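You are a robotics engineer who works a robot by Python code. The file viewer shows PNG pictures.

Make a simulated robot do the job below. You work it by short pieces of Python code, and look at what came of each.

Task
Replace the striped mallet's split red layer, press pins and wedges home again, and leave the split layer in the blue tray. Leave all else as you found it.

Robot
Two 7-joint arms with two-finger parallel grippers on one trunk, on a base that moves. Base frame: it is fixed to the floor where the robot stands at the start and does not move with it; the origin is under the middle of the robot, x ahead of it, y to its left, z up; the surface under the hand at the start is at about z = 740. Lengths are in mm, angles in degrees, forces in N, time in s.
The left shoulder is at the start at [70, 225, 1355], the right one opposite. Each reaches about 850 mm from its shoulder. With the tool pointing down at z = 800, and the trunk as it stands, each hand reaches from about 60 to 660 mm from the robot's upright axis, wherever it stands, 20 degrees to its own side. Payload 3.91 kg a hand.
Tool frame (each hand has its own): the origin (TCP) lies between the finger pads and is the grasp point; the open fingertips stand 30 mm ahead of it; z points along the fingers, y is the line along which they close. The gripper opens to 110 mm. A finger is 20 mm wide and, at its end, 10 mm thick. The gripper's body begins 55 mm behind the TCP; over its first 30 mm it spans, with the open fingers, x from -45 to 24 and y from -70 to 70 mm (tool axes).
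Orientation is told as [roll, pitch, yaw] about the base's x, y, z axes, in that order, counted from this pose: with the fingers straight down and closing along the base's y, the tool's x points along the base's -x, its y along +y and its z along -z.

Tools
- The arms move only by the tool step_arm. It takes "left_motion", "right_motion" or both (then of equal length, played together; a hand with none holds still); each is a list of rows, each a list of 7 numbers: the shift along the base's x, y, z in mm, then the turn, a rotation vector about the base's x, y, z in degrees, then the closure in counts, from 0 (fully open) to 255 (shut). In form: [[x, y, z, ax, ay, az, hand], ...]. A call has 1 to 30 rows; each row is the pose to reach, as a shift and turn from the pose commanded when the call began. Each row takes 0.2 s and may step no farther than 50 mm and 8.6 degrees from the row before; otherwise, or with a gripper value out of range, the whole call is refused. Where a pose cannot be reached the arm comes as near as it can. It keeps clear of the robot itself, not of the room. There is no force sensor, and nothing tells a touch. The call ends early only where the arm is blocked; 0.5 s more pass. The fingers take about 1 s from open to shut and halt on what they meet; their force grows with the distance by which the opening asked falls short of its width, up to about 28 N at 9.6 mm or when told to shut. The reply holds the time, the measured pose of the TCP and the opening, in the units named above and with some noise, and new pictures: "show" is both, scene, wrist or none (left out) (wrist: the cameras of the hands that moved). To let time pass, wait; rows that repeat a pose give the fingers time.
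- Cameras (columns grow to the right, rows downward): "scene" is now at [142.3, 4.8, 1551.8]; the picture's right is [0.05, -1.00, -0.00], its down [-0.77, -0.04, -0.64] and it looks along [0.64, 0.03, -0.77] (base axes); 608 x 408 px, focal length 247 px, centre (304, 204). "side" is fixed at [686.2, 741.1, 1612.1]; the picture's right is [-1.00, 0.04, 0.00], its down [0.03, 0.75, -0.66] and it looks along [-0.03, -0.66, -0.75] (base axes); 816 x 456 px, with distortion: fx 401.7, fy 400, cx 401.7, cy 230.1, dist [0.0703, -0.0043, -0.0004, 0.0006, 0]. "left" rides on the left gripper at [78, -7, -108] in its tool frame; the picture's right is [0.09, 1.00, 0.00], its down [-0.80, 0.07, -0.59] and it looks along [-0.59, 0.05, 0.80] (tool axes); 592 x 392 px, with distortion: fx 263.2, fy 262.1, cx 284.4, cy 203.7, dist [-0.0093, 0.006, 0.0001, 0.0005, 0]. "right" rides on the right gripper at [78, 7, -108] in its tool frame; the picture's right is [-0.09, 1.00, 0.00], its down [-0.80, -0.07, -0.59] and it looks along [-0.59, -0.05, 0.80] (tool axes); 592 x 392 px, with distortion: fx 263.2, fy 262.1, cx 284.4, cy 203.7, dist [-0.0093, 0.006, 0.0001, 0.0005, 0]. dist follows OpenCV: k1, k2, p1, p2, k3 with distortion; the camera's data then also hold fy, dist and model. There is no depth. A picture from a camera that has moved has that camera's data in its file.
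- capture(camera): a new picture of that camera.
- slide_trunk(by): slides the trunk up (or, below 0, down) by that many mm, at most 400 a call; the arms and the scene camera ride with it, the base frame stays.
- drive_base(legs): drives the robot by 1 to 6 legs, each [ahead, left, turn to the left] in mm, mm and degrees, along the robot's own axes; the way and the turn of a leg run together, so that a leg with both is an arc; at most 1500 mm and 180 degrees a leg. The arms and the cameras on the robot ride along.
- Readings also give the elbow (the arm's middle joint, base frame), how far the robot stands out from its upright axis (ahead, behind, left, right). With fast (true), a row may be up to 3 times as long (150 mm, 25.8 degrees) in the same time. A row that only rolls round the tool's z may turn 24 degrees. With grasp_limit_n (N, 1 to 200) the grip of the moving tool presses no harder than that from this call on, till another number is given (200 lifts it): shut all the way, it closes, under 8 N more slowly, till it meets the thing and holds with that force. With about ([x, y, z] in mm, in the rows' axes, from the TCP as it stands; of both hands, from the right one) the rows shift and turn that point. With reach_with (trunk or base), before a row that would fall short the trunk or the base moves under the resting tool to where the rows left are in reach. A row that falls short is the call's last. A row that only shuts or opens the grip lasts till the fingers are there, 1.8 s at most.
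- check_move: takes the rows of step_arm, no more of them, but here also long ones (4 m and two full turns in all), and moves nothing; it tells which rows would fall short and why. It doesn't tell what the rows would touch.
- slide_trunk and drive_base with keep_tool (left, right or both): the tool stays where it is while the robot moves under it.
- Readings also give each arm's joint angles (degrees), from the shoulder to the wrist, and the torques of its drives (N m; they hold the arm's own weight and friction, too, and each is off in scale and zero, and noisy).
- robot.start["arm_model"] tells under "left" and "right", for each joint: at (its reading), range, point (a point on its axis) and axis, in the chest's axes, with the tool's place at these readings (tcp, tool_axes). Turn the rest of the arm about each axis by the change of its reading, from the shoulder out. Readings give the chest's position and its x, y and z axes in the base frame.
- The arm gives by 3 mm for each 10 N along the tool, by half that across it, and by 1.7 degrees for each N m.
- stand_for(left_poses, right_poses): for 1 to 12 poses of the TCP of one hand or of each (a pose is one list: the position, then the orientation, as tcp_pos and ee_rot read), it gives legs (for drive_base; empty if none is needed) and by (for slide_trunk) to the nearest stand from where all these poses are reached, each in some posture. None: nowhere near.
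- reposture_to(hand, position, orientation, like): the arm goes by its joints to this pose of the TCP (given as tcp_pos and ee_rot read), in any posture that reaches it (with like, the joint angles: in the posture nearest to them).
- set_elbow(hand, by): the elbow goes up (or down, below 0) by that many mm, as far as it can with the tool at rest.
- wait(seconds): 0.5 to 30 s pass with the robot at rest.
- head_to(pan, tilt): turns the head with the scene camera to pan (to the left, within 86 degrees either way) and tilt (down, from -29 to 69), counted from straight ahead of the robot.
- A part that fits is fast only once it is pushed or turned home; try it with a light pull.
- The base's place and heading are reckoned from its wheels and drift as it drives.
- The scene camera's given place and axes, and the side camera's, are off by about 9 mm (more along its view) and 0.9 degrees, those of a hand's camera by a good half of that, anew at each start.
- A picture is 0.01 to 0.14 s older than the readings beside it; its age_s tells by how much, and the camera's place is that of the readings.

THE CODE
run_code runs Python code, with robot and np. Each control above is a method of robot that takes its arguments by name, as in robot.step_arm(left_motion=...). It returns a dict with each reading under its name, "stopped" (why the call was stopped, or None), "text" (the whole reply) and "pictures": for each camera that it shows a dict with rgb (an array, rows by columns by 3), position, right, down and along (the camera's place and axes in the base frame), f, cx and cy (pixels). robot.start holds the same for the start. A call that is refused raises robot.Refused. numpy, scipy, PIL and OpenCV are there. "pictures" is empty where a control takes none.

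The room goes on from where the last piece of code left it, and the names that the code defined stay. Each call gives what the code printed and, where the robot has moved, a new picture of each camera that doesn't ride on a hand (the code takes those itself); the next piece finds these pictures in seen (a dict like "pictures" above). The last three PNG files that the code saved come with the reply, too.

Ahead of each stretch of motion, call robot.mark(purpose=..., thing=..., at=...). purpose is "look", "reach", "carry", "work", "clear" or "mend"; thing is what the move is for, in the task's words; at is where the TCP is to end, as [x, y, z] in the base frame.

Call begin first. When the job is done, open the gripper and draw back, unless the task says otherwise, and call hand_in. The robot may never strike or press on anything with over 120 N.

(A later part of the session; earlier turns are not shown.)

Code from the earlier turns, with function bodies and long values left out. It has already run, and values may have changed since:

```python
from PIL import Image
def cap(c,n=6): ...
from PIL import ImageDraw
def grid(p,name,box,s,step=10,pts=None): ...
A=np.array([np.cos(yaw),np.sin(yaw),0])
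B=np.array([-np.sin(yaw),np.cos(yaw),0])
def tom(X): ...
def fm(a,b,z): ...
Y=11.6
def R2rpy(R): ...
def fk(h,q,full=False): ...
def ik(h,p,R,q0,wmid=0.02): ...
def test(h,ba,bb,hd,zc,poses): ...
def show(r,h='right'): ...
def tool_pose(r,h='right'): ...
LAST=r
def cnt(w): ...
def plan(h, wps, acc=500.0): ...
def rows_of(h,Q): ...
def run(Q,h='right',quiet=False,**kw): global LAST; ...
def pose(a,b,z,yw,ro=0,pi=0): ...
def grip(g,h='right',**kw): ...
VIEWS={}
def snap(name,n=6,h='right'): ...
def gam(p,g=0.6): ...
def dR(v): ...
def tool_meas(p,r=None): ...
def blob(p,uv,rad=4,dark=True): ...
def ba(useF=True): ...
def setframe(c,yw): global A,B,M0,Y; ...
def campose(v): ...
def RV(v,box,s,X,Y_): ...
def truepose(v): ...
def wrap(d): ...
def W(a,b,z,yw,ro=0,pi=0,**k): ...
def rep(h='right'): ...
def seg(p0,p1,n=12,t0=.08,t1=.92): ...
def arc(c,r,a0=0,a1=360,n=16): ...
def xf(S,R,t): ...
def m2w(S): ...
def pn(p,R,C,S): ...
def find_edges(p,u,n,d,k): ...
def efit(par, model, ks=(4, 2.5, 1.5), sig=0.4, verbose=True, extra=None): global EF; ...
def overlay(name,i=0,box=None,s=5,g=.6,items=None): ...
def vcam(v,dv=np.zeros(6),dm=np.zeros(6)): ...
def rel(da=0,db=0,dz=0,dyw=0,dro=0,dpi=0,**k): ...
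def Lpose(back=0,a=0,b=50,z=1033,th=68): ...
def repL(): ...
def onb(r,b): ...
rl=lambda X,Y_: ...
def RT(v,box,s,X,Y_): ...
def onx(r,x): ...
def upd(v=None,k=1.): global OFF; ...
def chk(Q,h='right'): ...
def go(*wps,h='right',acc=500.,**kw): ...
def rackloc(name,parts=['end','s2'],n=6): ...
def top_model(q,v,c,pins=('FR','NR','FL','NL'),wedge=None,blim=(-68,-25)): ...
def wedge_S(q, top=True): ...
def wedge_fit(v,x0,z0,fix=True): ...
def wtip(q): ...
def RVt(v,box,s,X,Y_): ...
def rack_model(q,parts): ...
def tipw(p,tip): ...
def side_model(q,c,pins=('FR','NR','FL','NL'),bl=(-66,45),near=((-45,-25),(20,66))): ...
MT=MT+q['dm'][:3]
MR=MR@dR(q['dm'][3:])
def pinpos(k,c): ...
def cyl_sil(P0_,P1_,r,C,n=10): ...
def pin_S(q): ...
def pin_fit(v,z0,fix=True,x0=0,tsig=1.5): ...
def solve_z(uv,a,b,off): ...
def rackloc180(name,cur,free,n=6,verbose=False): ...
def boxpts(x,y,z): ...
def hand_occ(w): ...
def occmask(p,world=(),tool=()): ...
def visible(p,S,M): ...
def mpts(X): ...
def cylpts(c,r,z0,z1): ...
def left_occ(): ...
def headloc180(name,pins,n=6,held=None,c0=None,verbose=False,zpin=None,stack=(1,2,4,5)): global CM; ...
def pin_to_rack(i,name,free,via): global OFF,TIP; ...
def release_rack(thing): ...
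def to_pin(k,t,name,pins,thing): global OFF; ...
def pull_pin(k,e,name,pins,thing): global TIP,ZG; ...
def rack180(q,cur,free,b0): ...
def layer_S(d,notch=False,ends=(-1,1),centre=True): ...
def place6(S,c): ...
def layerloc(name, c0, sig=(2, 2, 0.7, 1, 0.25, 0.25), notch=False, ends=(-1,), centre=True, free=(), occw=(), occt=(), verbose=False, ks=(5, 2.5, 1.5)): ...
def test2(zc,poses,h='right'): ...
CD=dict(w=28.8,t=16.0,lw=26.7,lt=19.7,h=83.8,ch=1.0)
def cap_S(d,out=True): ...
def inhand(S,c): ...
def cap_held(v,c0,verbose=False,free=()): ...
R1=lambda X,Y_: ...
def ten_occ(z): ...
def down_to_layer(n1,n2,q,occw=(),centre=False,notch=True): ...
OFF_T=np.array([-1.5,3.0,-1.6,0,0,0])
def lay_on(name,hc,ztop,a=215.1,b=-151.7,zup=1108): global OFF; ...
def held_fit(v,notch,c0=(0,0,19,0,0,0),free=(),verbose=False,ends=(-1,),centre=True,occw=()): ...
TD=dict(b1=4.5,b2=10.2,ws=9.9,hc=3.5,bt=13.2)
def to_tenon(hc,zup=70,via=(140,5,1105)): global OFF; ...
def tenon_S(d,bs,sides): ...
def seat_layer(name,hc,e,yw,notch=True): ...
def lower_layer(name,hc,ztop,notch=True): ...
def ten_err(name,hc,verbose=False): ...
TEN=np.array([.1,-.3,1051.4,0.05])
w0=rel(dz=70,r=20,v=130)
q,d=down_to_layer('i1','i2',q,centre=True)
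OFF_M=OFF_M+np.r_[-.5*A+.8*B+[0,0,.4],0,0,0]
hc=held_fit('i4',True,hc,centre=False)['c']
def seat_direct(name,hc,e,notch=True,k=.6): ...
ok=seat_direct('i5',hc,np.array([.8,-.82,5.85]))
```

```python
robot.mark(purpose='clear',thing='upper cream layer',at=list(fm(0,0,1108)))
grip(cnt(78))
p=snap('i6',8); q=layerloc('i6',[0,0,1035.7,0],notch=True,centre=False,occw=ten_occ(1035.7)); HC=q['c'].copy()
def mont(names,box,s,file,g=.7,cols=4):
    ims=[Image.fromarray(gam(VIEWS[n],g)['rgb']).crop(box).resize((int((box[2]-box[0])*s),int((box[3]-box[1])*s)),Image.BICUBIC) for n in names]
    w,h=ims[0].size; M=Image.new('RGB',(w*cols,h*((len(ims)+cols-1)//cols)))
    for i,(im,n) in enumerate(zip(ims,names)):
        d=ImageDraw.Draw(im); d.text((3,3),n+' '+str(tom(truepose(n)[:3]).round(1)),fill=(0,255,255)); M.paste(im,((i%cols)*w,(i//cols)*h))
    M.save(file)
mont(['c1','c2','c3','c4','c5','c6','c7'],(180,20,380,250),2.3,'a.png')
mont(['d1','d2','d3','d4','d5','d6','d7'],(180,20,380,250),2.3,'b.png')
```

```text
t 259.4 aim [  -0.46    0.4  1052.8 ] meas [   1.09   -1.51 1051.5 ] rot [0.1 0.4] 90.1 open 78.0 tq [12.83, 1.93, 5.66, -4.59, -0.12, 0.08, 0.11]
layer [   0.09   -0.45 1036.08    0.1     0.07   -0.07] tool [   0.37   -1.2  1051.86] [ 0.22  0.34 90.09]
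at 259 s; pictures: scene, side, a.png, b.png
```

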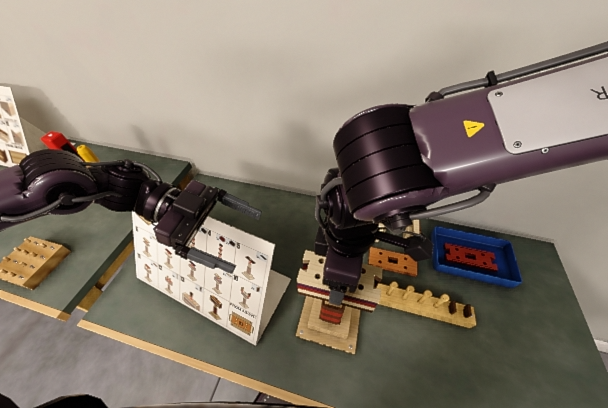

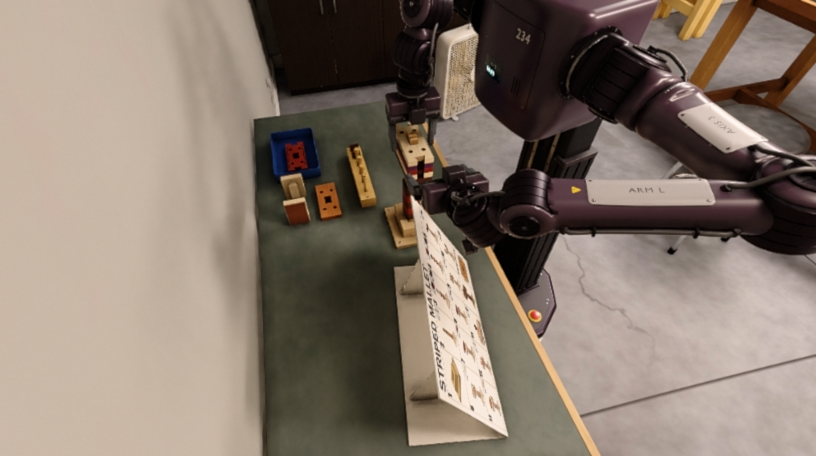

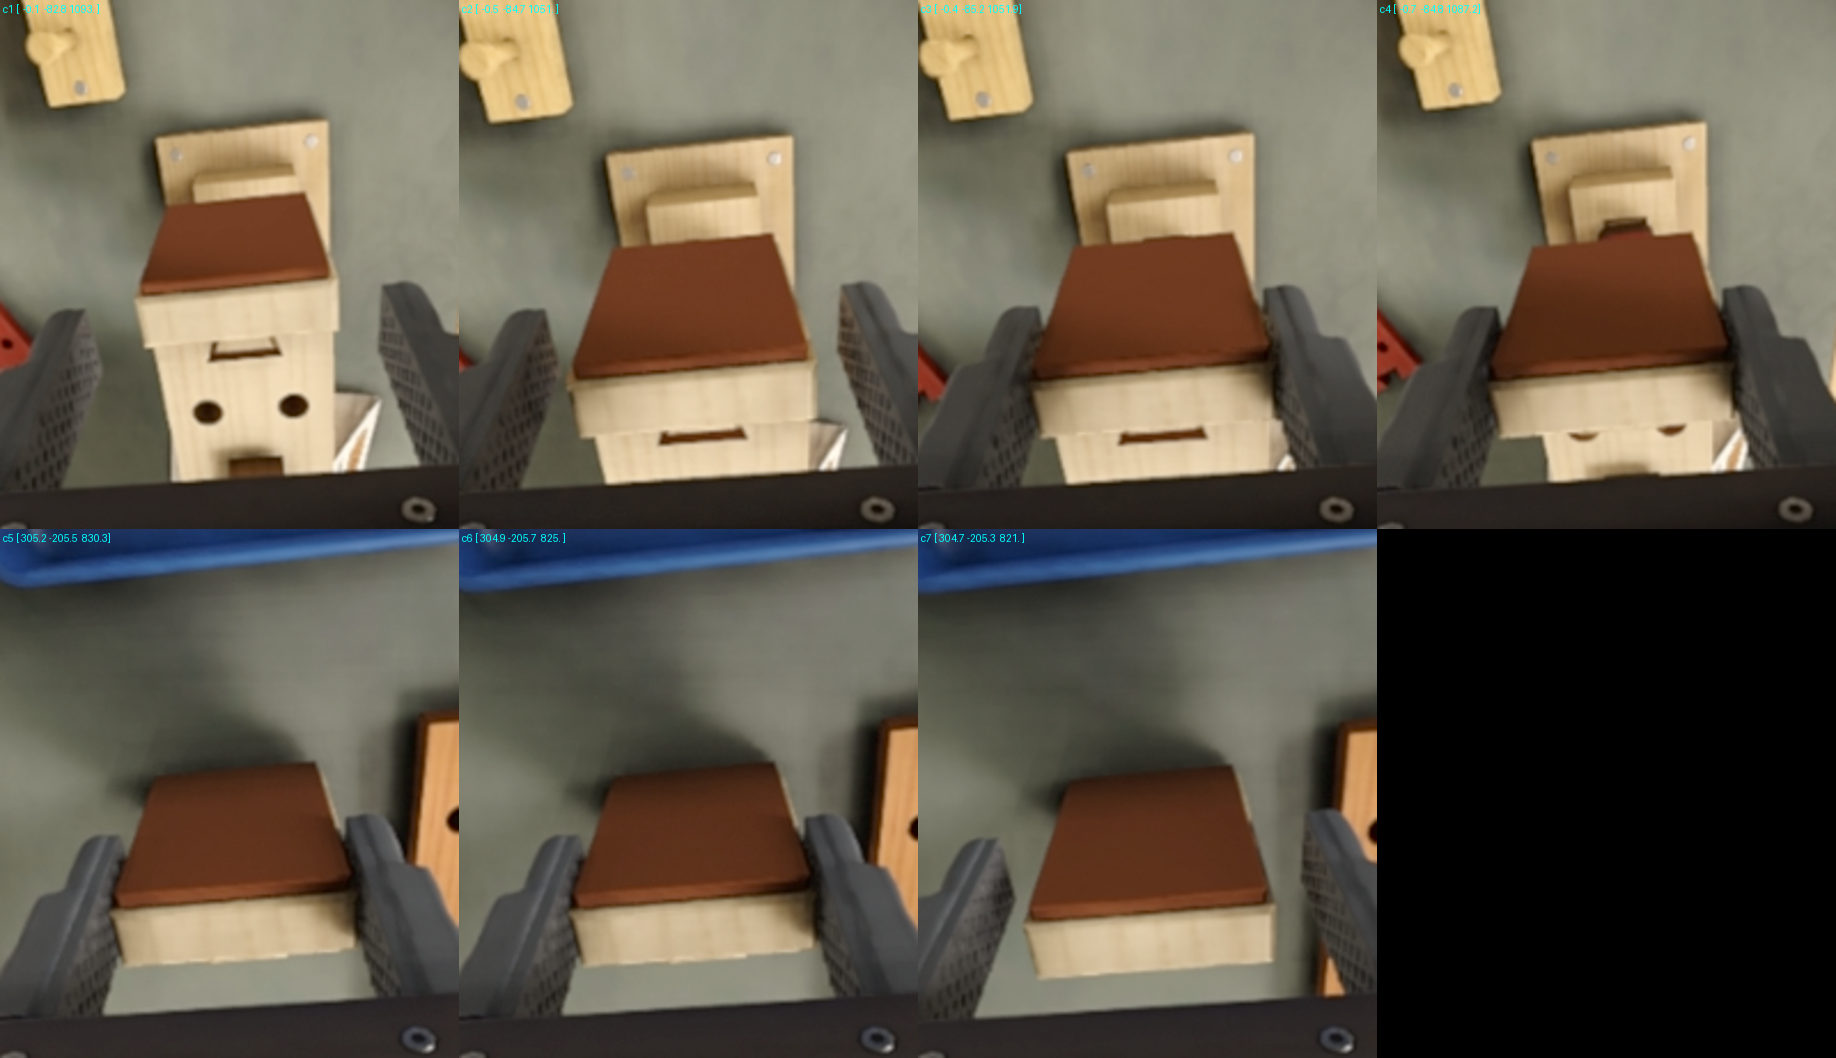

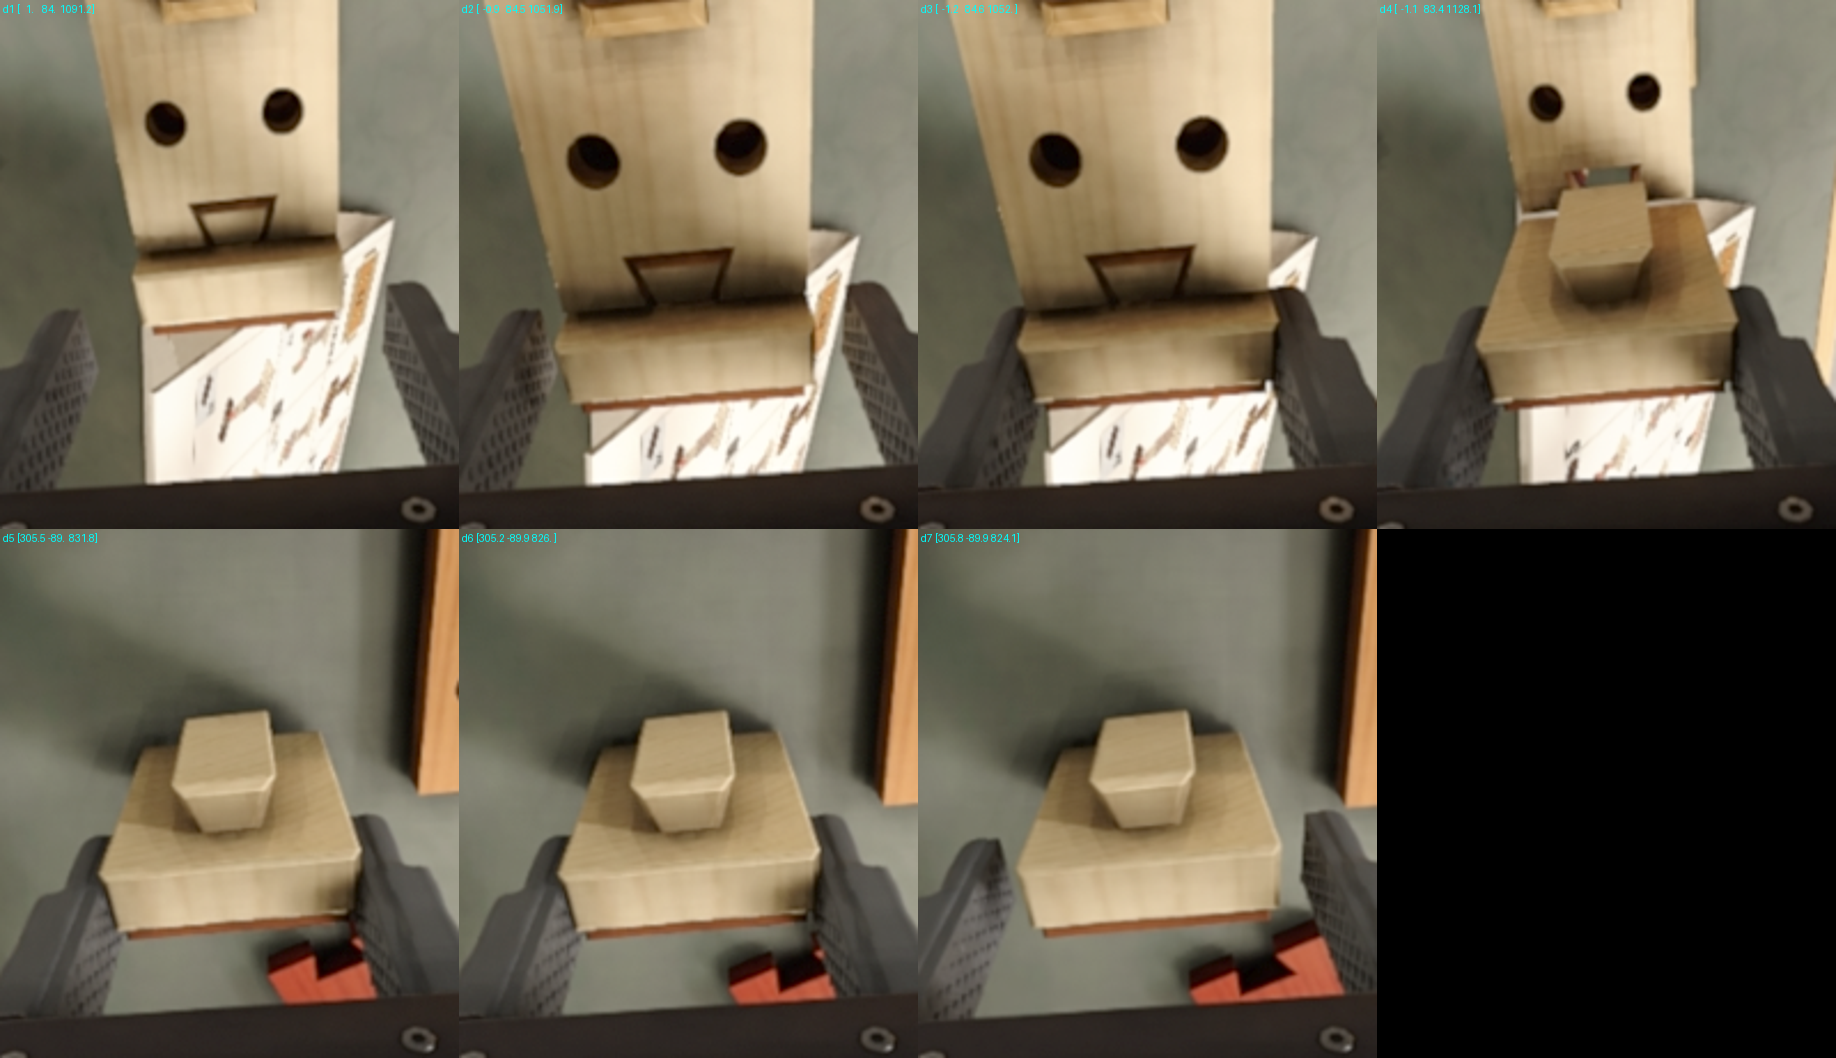

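```python
CD.update(td=11.6,tw=10.3,tz=69.0)
def capS(d,out=True,held=True):
    w,t,lw,lt,h,ch,td,tw,tz=[d[k] for k in('w','t','lw','lt','h','ch','td','tw','tz')]
    if out:
        S=[seg((-lw,-lt,-h+2),(lw,-lt,-h+2),12),seg((-w,0,-ch),(-13,0,-ch),5),seg((13,0,-ch),(w,0,-ch),5),seg((-lw,-t,-2),(lw,-t,-2),10)]+[seg((s_*lw,-lt,-h+2),(s_*lw,-lt,-48 if held else -8),8) for s_ in((1,-1) if False else (1,))]
        if not held: S+=[seg((s_*w,-t,-ch),(s_*w,0,-ch),5,.15,.85) for s_ in(1,-1)]
    else:
        S=[seg((s_*(w-1),0,-h+ch),(s_*19,0,-h+ch),4) for s_ in(1,-1)]+[seg((s_*w,-.5,-h+3),(s_*w,-.5,-40 if held else -4),8) for s_ in(1,-1)]
        S+=[seg((-lw,-lt,-2),(lw,-lt,-2),10),seg((-lw,-t+ch,0),(lw,-t+ch,0),10),seg((-tw+1,td,-tz),(tw-1,td,-tz),7)]
    return np.vstack(S)
def capin(c,out): return np.r_[c[:3],c[3]+(0 if out else 180),c[4:]]
names=[('c3',1,(0,12.9,1.8)),('c4',1,(0,12.9,1.8)),('c5',1,(0,12.9,1.8)),('d4',0,(0,-13.3,1.8)),('d5',0,(0,-13.3,1.8))]
free=['lt','h','td','tz','t','lw']
par={n:(list(c)+[0,0,0],[.3,2,.7,.3,1.5,.3]) for n,o,c in names}
par.update({k:(CD[k],.5) for k in free})
par['Rt']=([305,-205.7+12.9,821.5,0,0,0],[1.5,2,1.5,1,.1,.1]); par['Lt']=([305,-89.9-13.3,821.5,0,0,0],[1.5,2,1.5,1,.1,.1])
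def mdl(q):
    d={**CD,**{k:q[k] for k in free}}
    L=[(VIEWS[n],MR,MT,inhand(capS(d,o),capin(q[n],o))) for n,o,c in names]
    L+=[(*vcam('c7'),m2w(place6(capS(d,1,False),q['Rt']))),(*vcam('d7'),m2w(place6(capS(d,0,False),capin(q['Lt'],0))))]
    return L
q=efit(par,mdl,ks=(3,2,1.5))
def ovm(file,idx,box,s,cols=3):
    ims=[]
    for i in idx:
        overlay('/tmp/t.png',i,box,s,.7); ims.append(Image.open('/tmp/t.png').copy())
    w,h=ims[0].size; M=Image.new('RGB',(w*cols,h*((len(ims)+cols-1)//cols)))
    for i,im in enumerate(ims): M.paste(im,((i%cols)*w,(i//cols)*h))
    M.save(file)
ovm('a.png',[0,2,5,3,4,6],(210,85,360,225),4.2)
```

```text
c3 [-0.05 12.87  2.3   0.29  0.09 -0.15] +- [0.23 0.38 0.56 0.2  0.18 0.2 ]
  c4 [-0.1  12.7   1.92  0.25  0.17 -0.09] +- [0.23 0.37 0.54 0.19 0.18 0.2 ]
  c5 [-0.11 12.74  1.97  0.27  0.14 -0.05] +- [0.24 0.37 0.53 0.19 0.2  0.21]
  d4 [  0.23 -13.89   1.4    0.19  -0.92  -0.43] +- [0.2  0.29 0.38 0.17 0.2  0.18]
  d5 [ -0.01 -14.1    0.92   0.2   -0.85  -0.37] +- [0.2  0.3  0.4  0.17 0.21 0.19]
  lt 18.85 +- 0.1
  h 83.45 +- 0.36
  td 11.67 +- 0.16
  tz 69.02 +- 0.48
  t 15.7 +- 0.08
  lw 27.22 +- 0.15
  Rt [ 306.25 -189.97  820.18    0.49   -0.05   -0.04] +- [0.08 0.23 0.29 0.22 0.1  0.09]
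  Lt [ 305.42 -105.66  824.26    0.26   -0.02   -0.05] +- [0.11 0.17 0.3  0.19 0.09 0.09]
  n [(39, 40), (39, 40), (30, 40), (51, 51), (51, 51), (41, 50), (51, 51)] med px [0.16, 0.09, 0.14, 0.12, 0.12, 0.14, 0.09]
/tmp/t.png (210, 85, 360, 225) 4.2
/tmp/t.png (210, 85, 360, 225) 4.2
/tmp/t.png (210, 85, 360, 225) 4.2
/tmp/t.png (210, 85, 360, 225) 4.2
/tmp/t.png (210, 85, 360, 225) 4.2
/tmp/t.png (210, 85, 360, 225) 4.2
at 259 s; pictures: t.png, a.png
```

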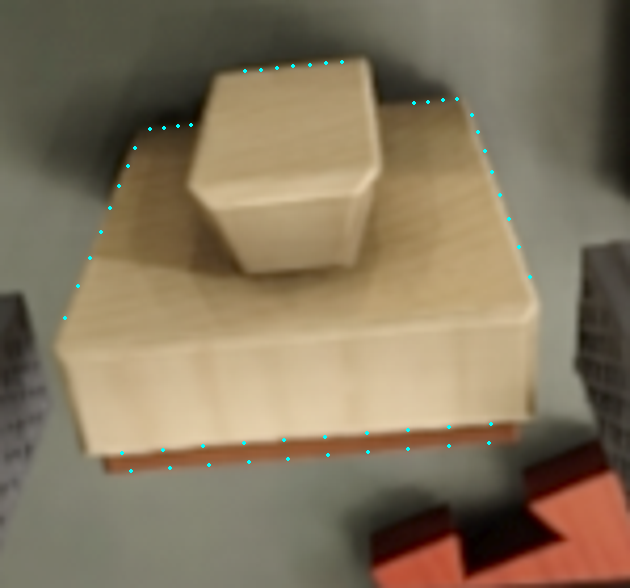

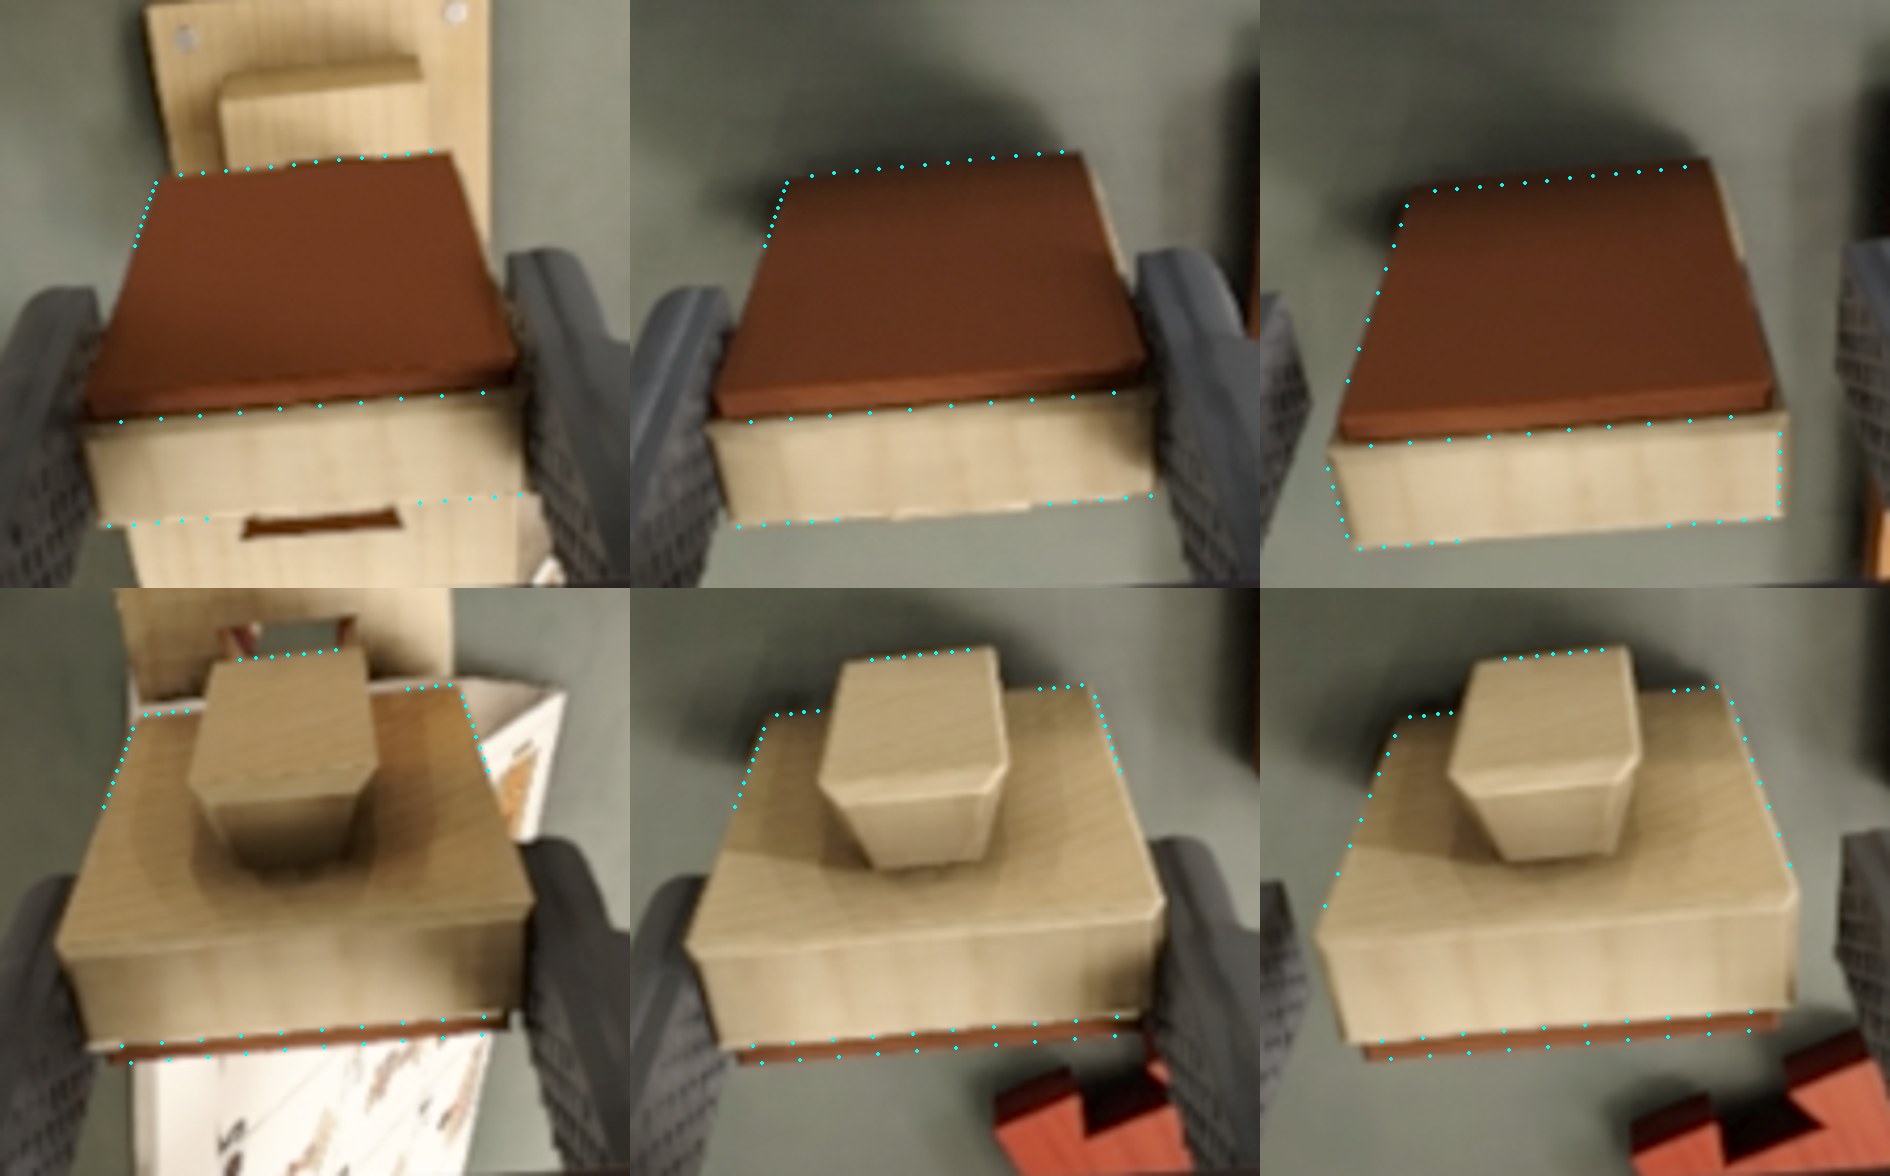

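```python
CD.update({k:float(q[k]) for k in free})
robot.mark(purpose='reach',thing='right end cap',at=list(fm(305.5,-204.5,824)))
w0=rel(dz=58,r=18,v=130); OFF=OFF_T.copy()
go(w0,W(150,-65,1108,90,r=80),W(305.3,-204.5,925,90,r=40),W(305.3,-204.5,850,90,v=100))
def caploc(name,c0,out,sz=.8):
    q=efit(dict(c=(list(c0),[1.5,2,sz,1,.1,.1])),lambda q:[(*vcam(name),m2w(place6(capS(CD,out,False),capin(q['c'],out))))],ks=(4,2.5,1.5),verbose=False)
    t=truepose(name); print('cap',q['c'],'tool',tom(t[:3]),t[3:]-[0,0,Y]); return q['c']
snap('j1',8); c=caploc('j1',[306,-191.5,822,.4,0,0],1); overlay('a.png',0,(200,60,370,220),5)
```

```text
t 264.0 aim [ 305.3 -204.5  850. ] meas [ 304.93 -203.8   849.6 ] rot [-0.1  0.1] 90.1 open 78.0 tq [19.74, 0.52, 5.67, -3.32, -0.2, -0.06, 0.13]
cap [ 305.89 -190.79  822.34    0.57   -0.13   -0.02] tool [ 305.33 -203.41  849.66] [-0.08  0.07 90.09]
a.png (200, 60, 370, 220) 5
at 264 s; pictures: scene, side, a.png
```

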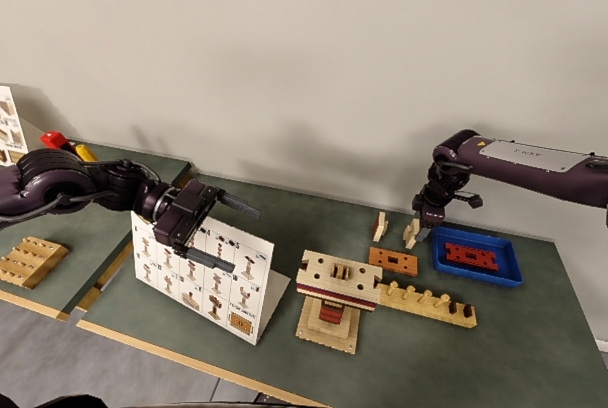

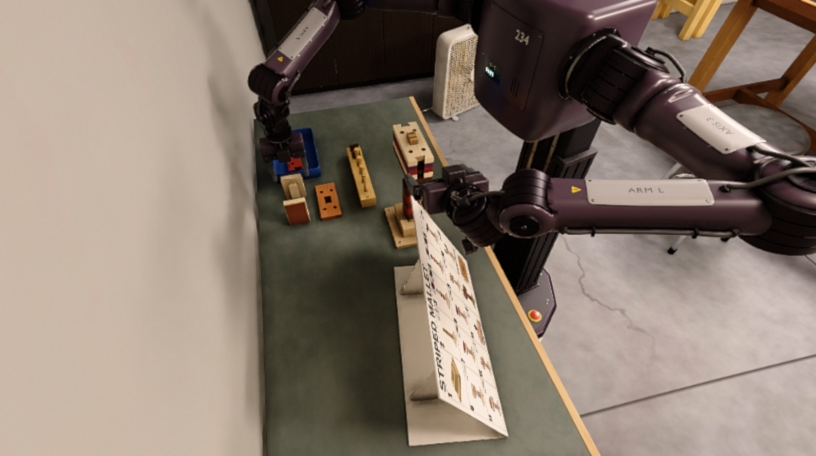

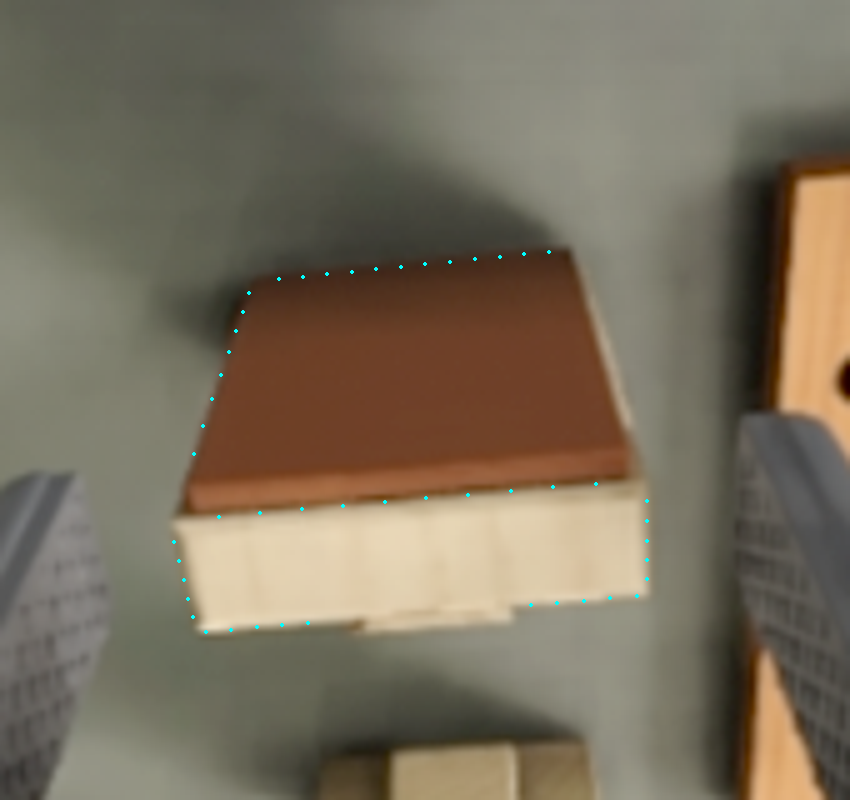

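```python
t=tom(truepose('j1')[:3])
go(rel(da=.4,db=-.2,dz=c[2]+2-t[2],v=50))
snap('j2',8); c=caploc('j2',c,1); t=tom(truepose('j2')[:3]); print(c[:3]-t)
assert abs(c[0]-t[0])<2.2 and 11.5<c[1]-t[1]<14.5
grip(255)
def capheld(v,c0,out):
    q=efit(dict(c=(list(c0),[.2,1.5,.5,.2,1.2,.2])),lambda q:[(VIEWS[v],MR,MT,inhand(capS(CD,out),capin(q['c'],out)))],ks=(3,2,1.5),verbose=False); print('cap in hand',q['c']); return q['c']
snap('j3',8); hcap=capheld('j3',[0,c[1]-t[1],t[2]-c[2],.1,0,0],1); overlay('a.png',0,(200,60,370,220),5)
```

```text
t 265.0 aim [ 305.7  -204.7   824.68] meas [ 305.38 -204.1   824.3 ] rot [-0.1  0.2] 90.1 open 78.0 tq [19.84, 1.66, 5.09, -2.99, 0.03, -0.11, 0.05]
cap [ 305.09 -191.09  822.61    0.51   -0.28   -0.03] tool [ 305.72 -203.33  824.03] [-0.03  0.1  90.08]
[-0.62 12.24 -1.43]
t 266.4 aim [ 305.7  -204.7   824.68] meas [ 305.93 -203.91  824.8 ] rot [0.2 0.4] 90.1 open 57.4 tq [20.46, 1.57, 5.1, -3.19, 0.02, -0.01, 0.05]
cap in hand [-0.13 12.47  1.83  0.14 -0.65  0.07]
a.png (200, 60, 370, 220) 5
at 266 s; pictures: scene, side, a.png
```

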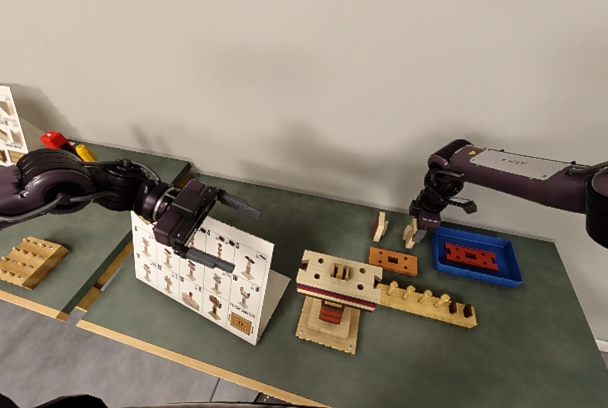

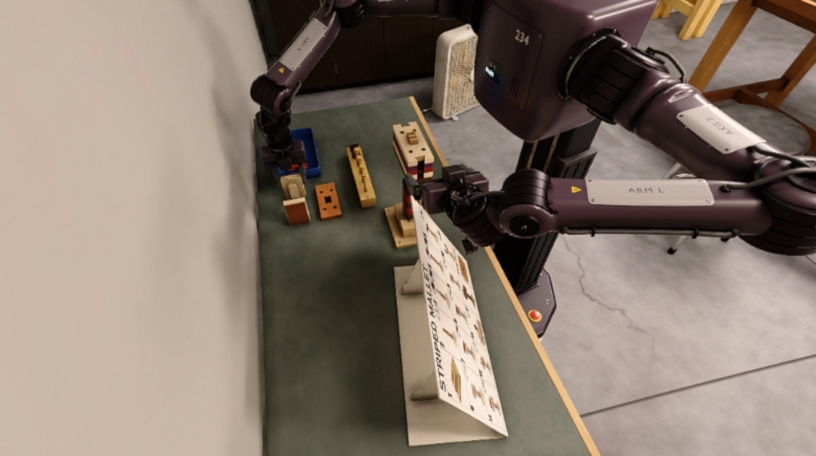

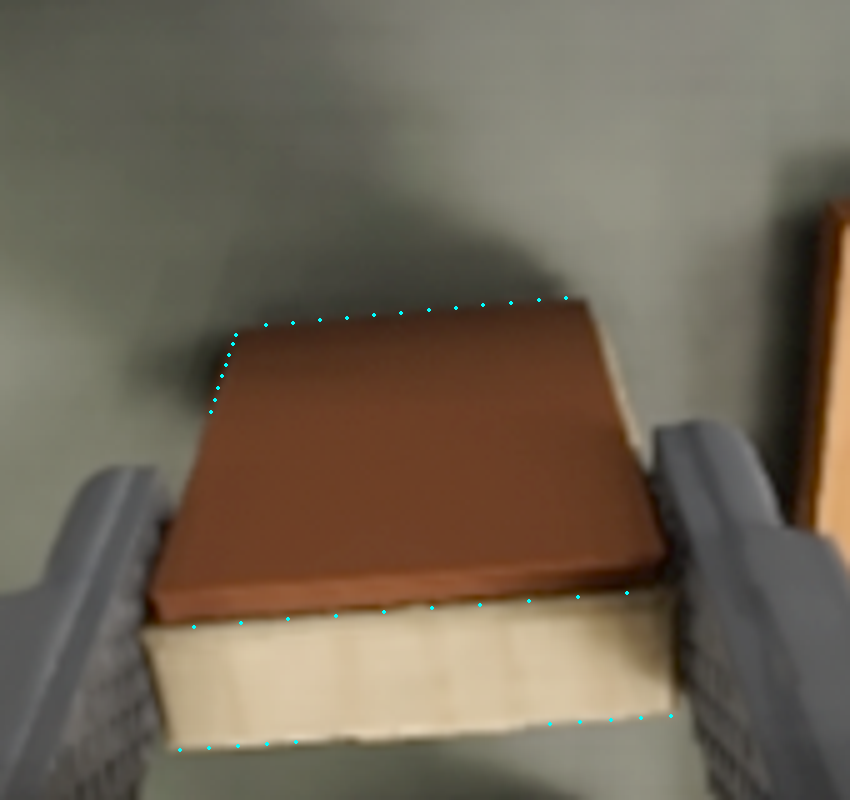

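```python
for n in ['c1','c2','c3','c4','d1','d2','d3','d4']: print(n,wrap(truepose(n)-VIEWS[n]['cmd']))
OFF_CR=np.mean([wrap(truepose(n)-VIEWS[n]['cmd']) for n in ['c1','c2','c4']],0); OFF_CL=np.mean([wrap(truepose(n)-VIEWS[n]['cmd']) for n in ['d1','d2','d4']],0)
robot.mark(purpose='carry',thing='right end cap (into its dovetail groove)',at=list(fm(0,-84,1051.5)))
w0=rel(dz=70,r=35,v=120); OFF=OFF_CR.copy()
go(w0,W(150,-95,1140,90,r=80),W(0,-87,1140,90,r=15),W(0,-86.2,1113,90,v=40))
snap('j4',8); hcap=capheld('j4',hcap,1); overlay('a.png',0,(200,60,370,240),5)
print(truepose('j4')[3:],LAST['right_joint angles'])
grid(gam(cap('left',6),.8),'b.png',(230,60,340,200),6)
```

```text
c1 [-1.89  4.61 -0.49  0.1   0.27 -0.04]
c2 [-1.6   3.8  -1.96  0.23  0.29 -0.01]
c3 [-1.38  3.36 -1.11  0.01  0.01 -0.05]
c4 [-1.63  3.21 -0.8   0.02  0.07 -0.1 ]
d1 [ 0.01  3.18 -1.33 -0.22  0.21 -0.19]
d2 [-0.91  4.01 -2.07 -0.04  0.04 -0.06]
d3 [-1.24  4.06 -1.97  0.12  0.32 -0.01]
d4 [-0.87  2.89 -1.86  0.11  0.3  -0.03]
t 270.4 aim [  -0.   -86.2 1113. ] meas [  -0.64  -86.85 1112.3 ] rot [-0.2  0.1] 90.0 open 57.4 tq [9.41, -1.45, 4.51, -6.45, -0.02, -0.02, 0.02]
cap in hand [-0.13 12.75  1.99  0.2  -0.61  0.02]
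a.png (200, 60, 370, 240) 5
[ -0.14   0.   102.11] [145.1, 41.6, -113.1, 139.8, -68.7, 37.0, 108.6]
at 270 s; pictures: scene, side, a.png, b.png
```

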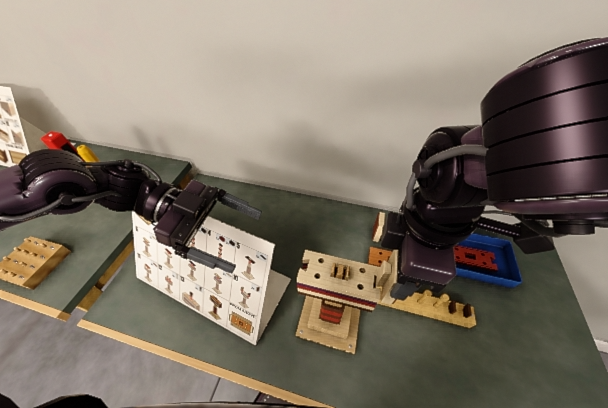

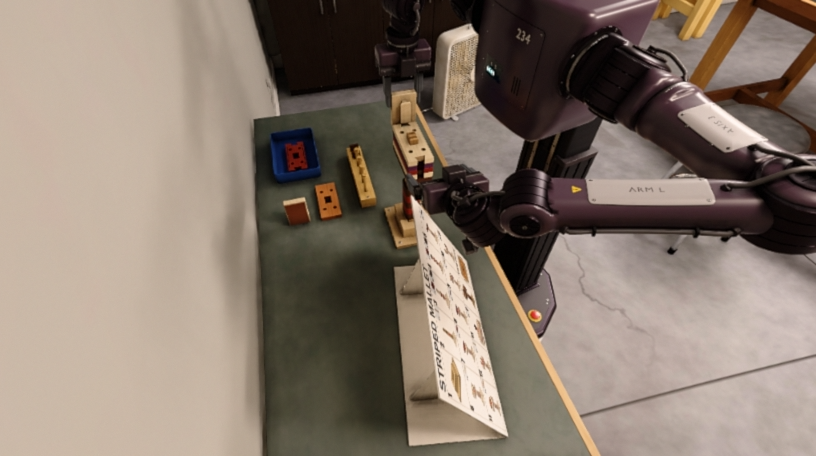

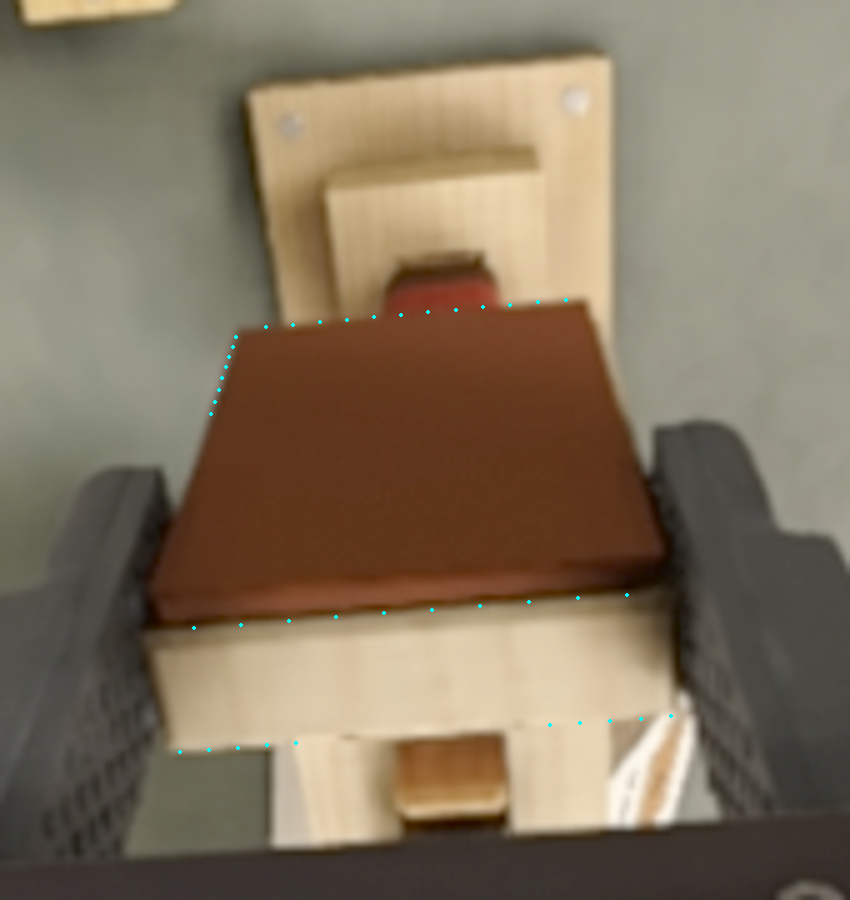

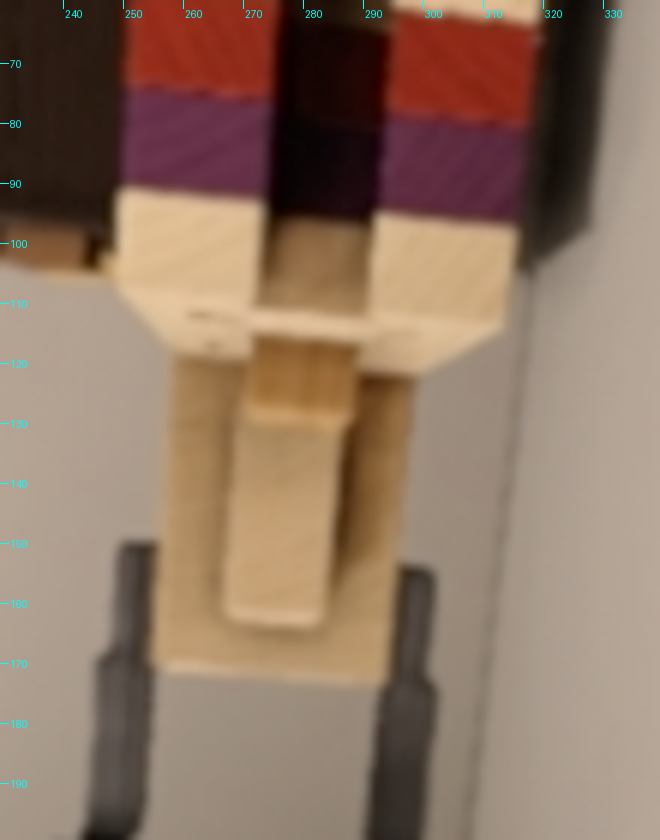

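```python
def cap_err(name,hcap,out,ext=None):
    T,Rt=tool_meas(VIEWS[name]); pts=inhand(np.array([[0,0,0,1,0,0],[0,0,-CD['tz'],1,0,0],[10,0,0,1,0,0.]]),capin(hcap,out))[:,:3]
    P_=np.array([tom(T+Rt@x) for x in pts]); s=-1 if out else 1
    print('tool',tom(T),'cap top',P_[0],'tongue root bottom',P_[1],'yaw',round(np.degrees(np.arctan2(*((P_[2]-P_[0])*-s)[[1,0]])),2)); return P_
P_=cap_err('j4',hcap,1)
def hm(q):
    c=np.r_[q['c'],0.1,0,0]
    S=np.vstack([seg((-6,-TD['b2'],15.5),(6,-TD['b2'],15.5),7),seg((28.8,-5,0),(28.8,10,0),7),seg((-28.8,-5,0),(-28.8,10,0),7)]+[seg((s_*9.9,-14.9,3),(s_*9.9,-14.9,11),4) for s_ in(1,-1)])
    return [(*vcam('j4'),m2w(place6(S,c)))]
qq=efit(dict(c=([.1,-.4,1035.9],[1,1,.3])),hm,ks=(2.5,1.5)); overlay('a.png',0,(240,195,340,240),10)
```

```text
tool [  -0.1   -86.72 1112.66] cap top [  -0.23  -73.96 1110.67] tongue root bottom [  -0.09  -74.7  1041.65] yaw 0.21
  c [   0.87   -0.95 1035.83] +- [0.1  0.29 0.27]
  n [(29, 29)] med px [0.18]
a.png (240, 195, 340, 240) 10
at 270 s; pictures: a.png
```

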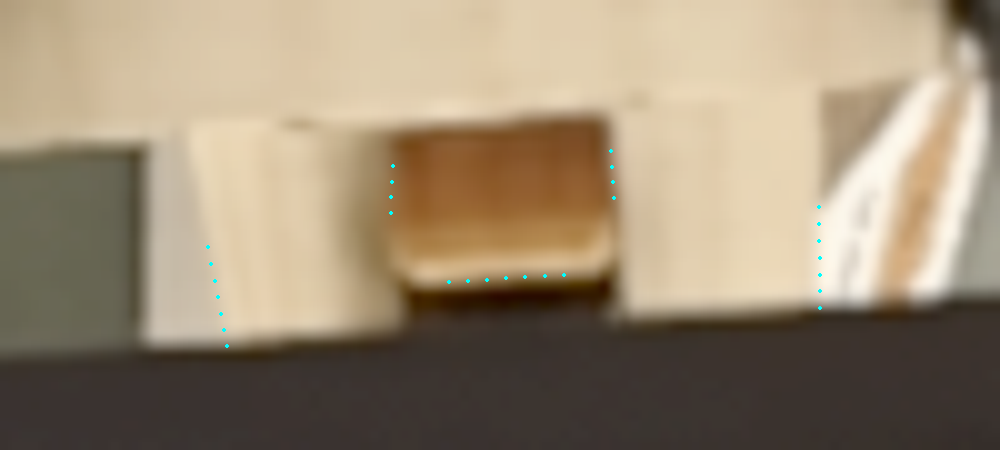

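```python
go(rel(da=.7,db=2.3,dz=-2.5,dpi=-.6,v=15))
def head_right(name):
    def hm(q):
        c=np.r_[q['c'],0.1,0,0]
        S=np.vstack([seg((-6,-TD['b2'],15.5),(6,-TD['b2'],15.5),7),seg((28.8,-5,0),(28.8,8,0),7),seg((-28.8,-5,0),(-28.8,8,0),7)]+[seg((s_*9.9,-14.9,3),(s_*9.9,-14.9,11),4) for s_ in(1,-1)])
        return [(*vcam(name),m2w(place6(S,c)))]
    c=efit(dict(c=([.4,-.6,1035.9],[1,1,.3])),hm,ks=(2.5,1.5),verbose=False)['c']; print('head',c); return c
snap('j5',8); hcap=capheld('j5',hcap,1); P_=cap_err('j5',hcap,1); c=head_right('j5'); overlay('a.png',0,(240,195,340,240),10)
print('a err',P_[1][0]-c[0],'gap',c[1]-70.16-P_[1][1],'height',P_[1][2]-c[2])
```

```text
t 271.7 aim [   0.7  -83.9 1110.5] meas [   0.65  -84.67 1109.8 ] rot [ 0.  -0.3] 90.0 open 57.4 tq [9.75, -0.39, 4.65, -5.7, -0.03, -0.06, 0.08]
cap in hand [-0.3  12.77  2.11  0.29 -1.32  0.16]
tool [   0.42  -84.87 1109.46] cap top [   0.12  -72.09 1107.43] tongue root bottom [  -0.17  -73.22 1038.42] yaw 0.3
head [   0.56   -1.58 1035.79]
a.png (240, 195, 340, 240) 10
a err -0.7294566563037426 gap 1.474561009647502 height 2.6338389689308315
at 272 s; pictures: scene, side, a.png
```

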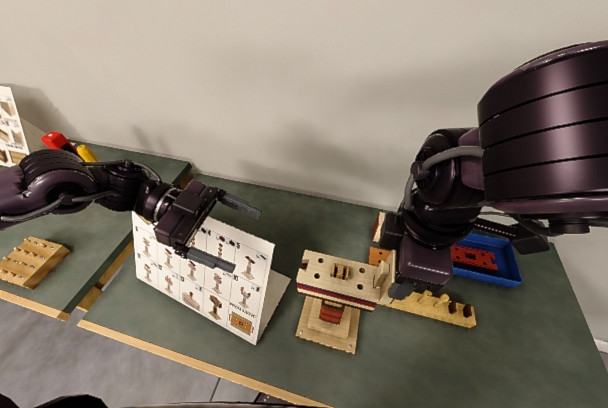

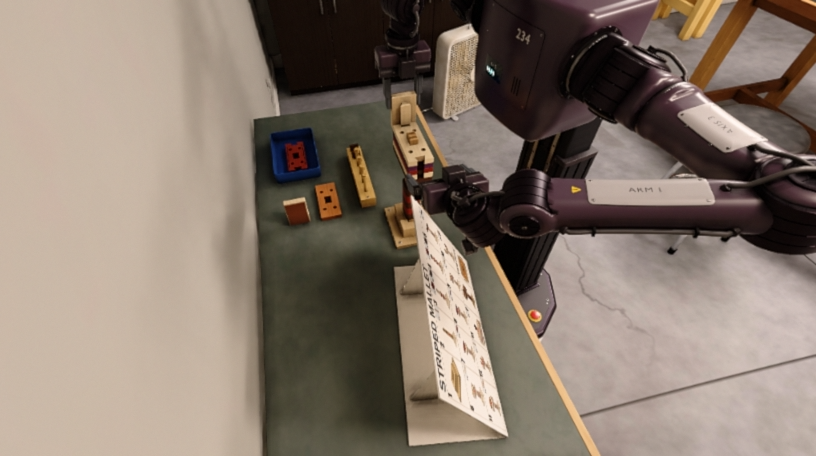

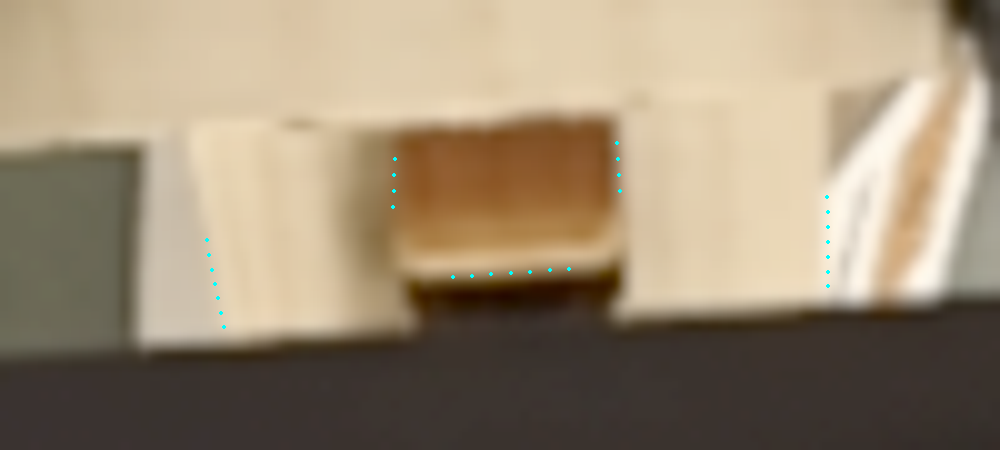

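```python
mont(['j3','j4','j5'],(235,110,335,135),18,'a.png',cols=1)
hcap=capheld('j5',hcap,1); overlay('b.png',0,(200,90,370,240),6)
```

```text
cap in hand [-0.36 12.77  2.11  0.37 -1.36  0.18]
b.png (200, 90, 370, 240) 6
at 272 s; pictures: a.png, b.png
```

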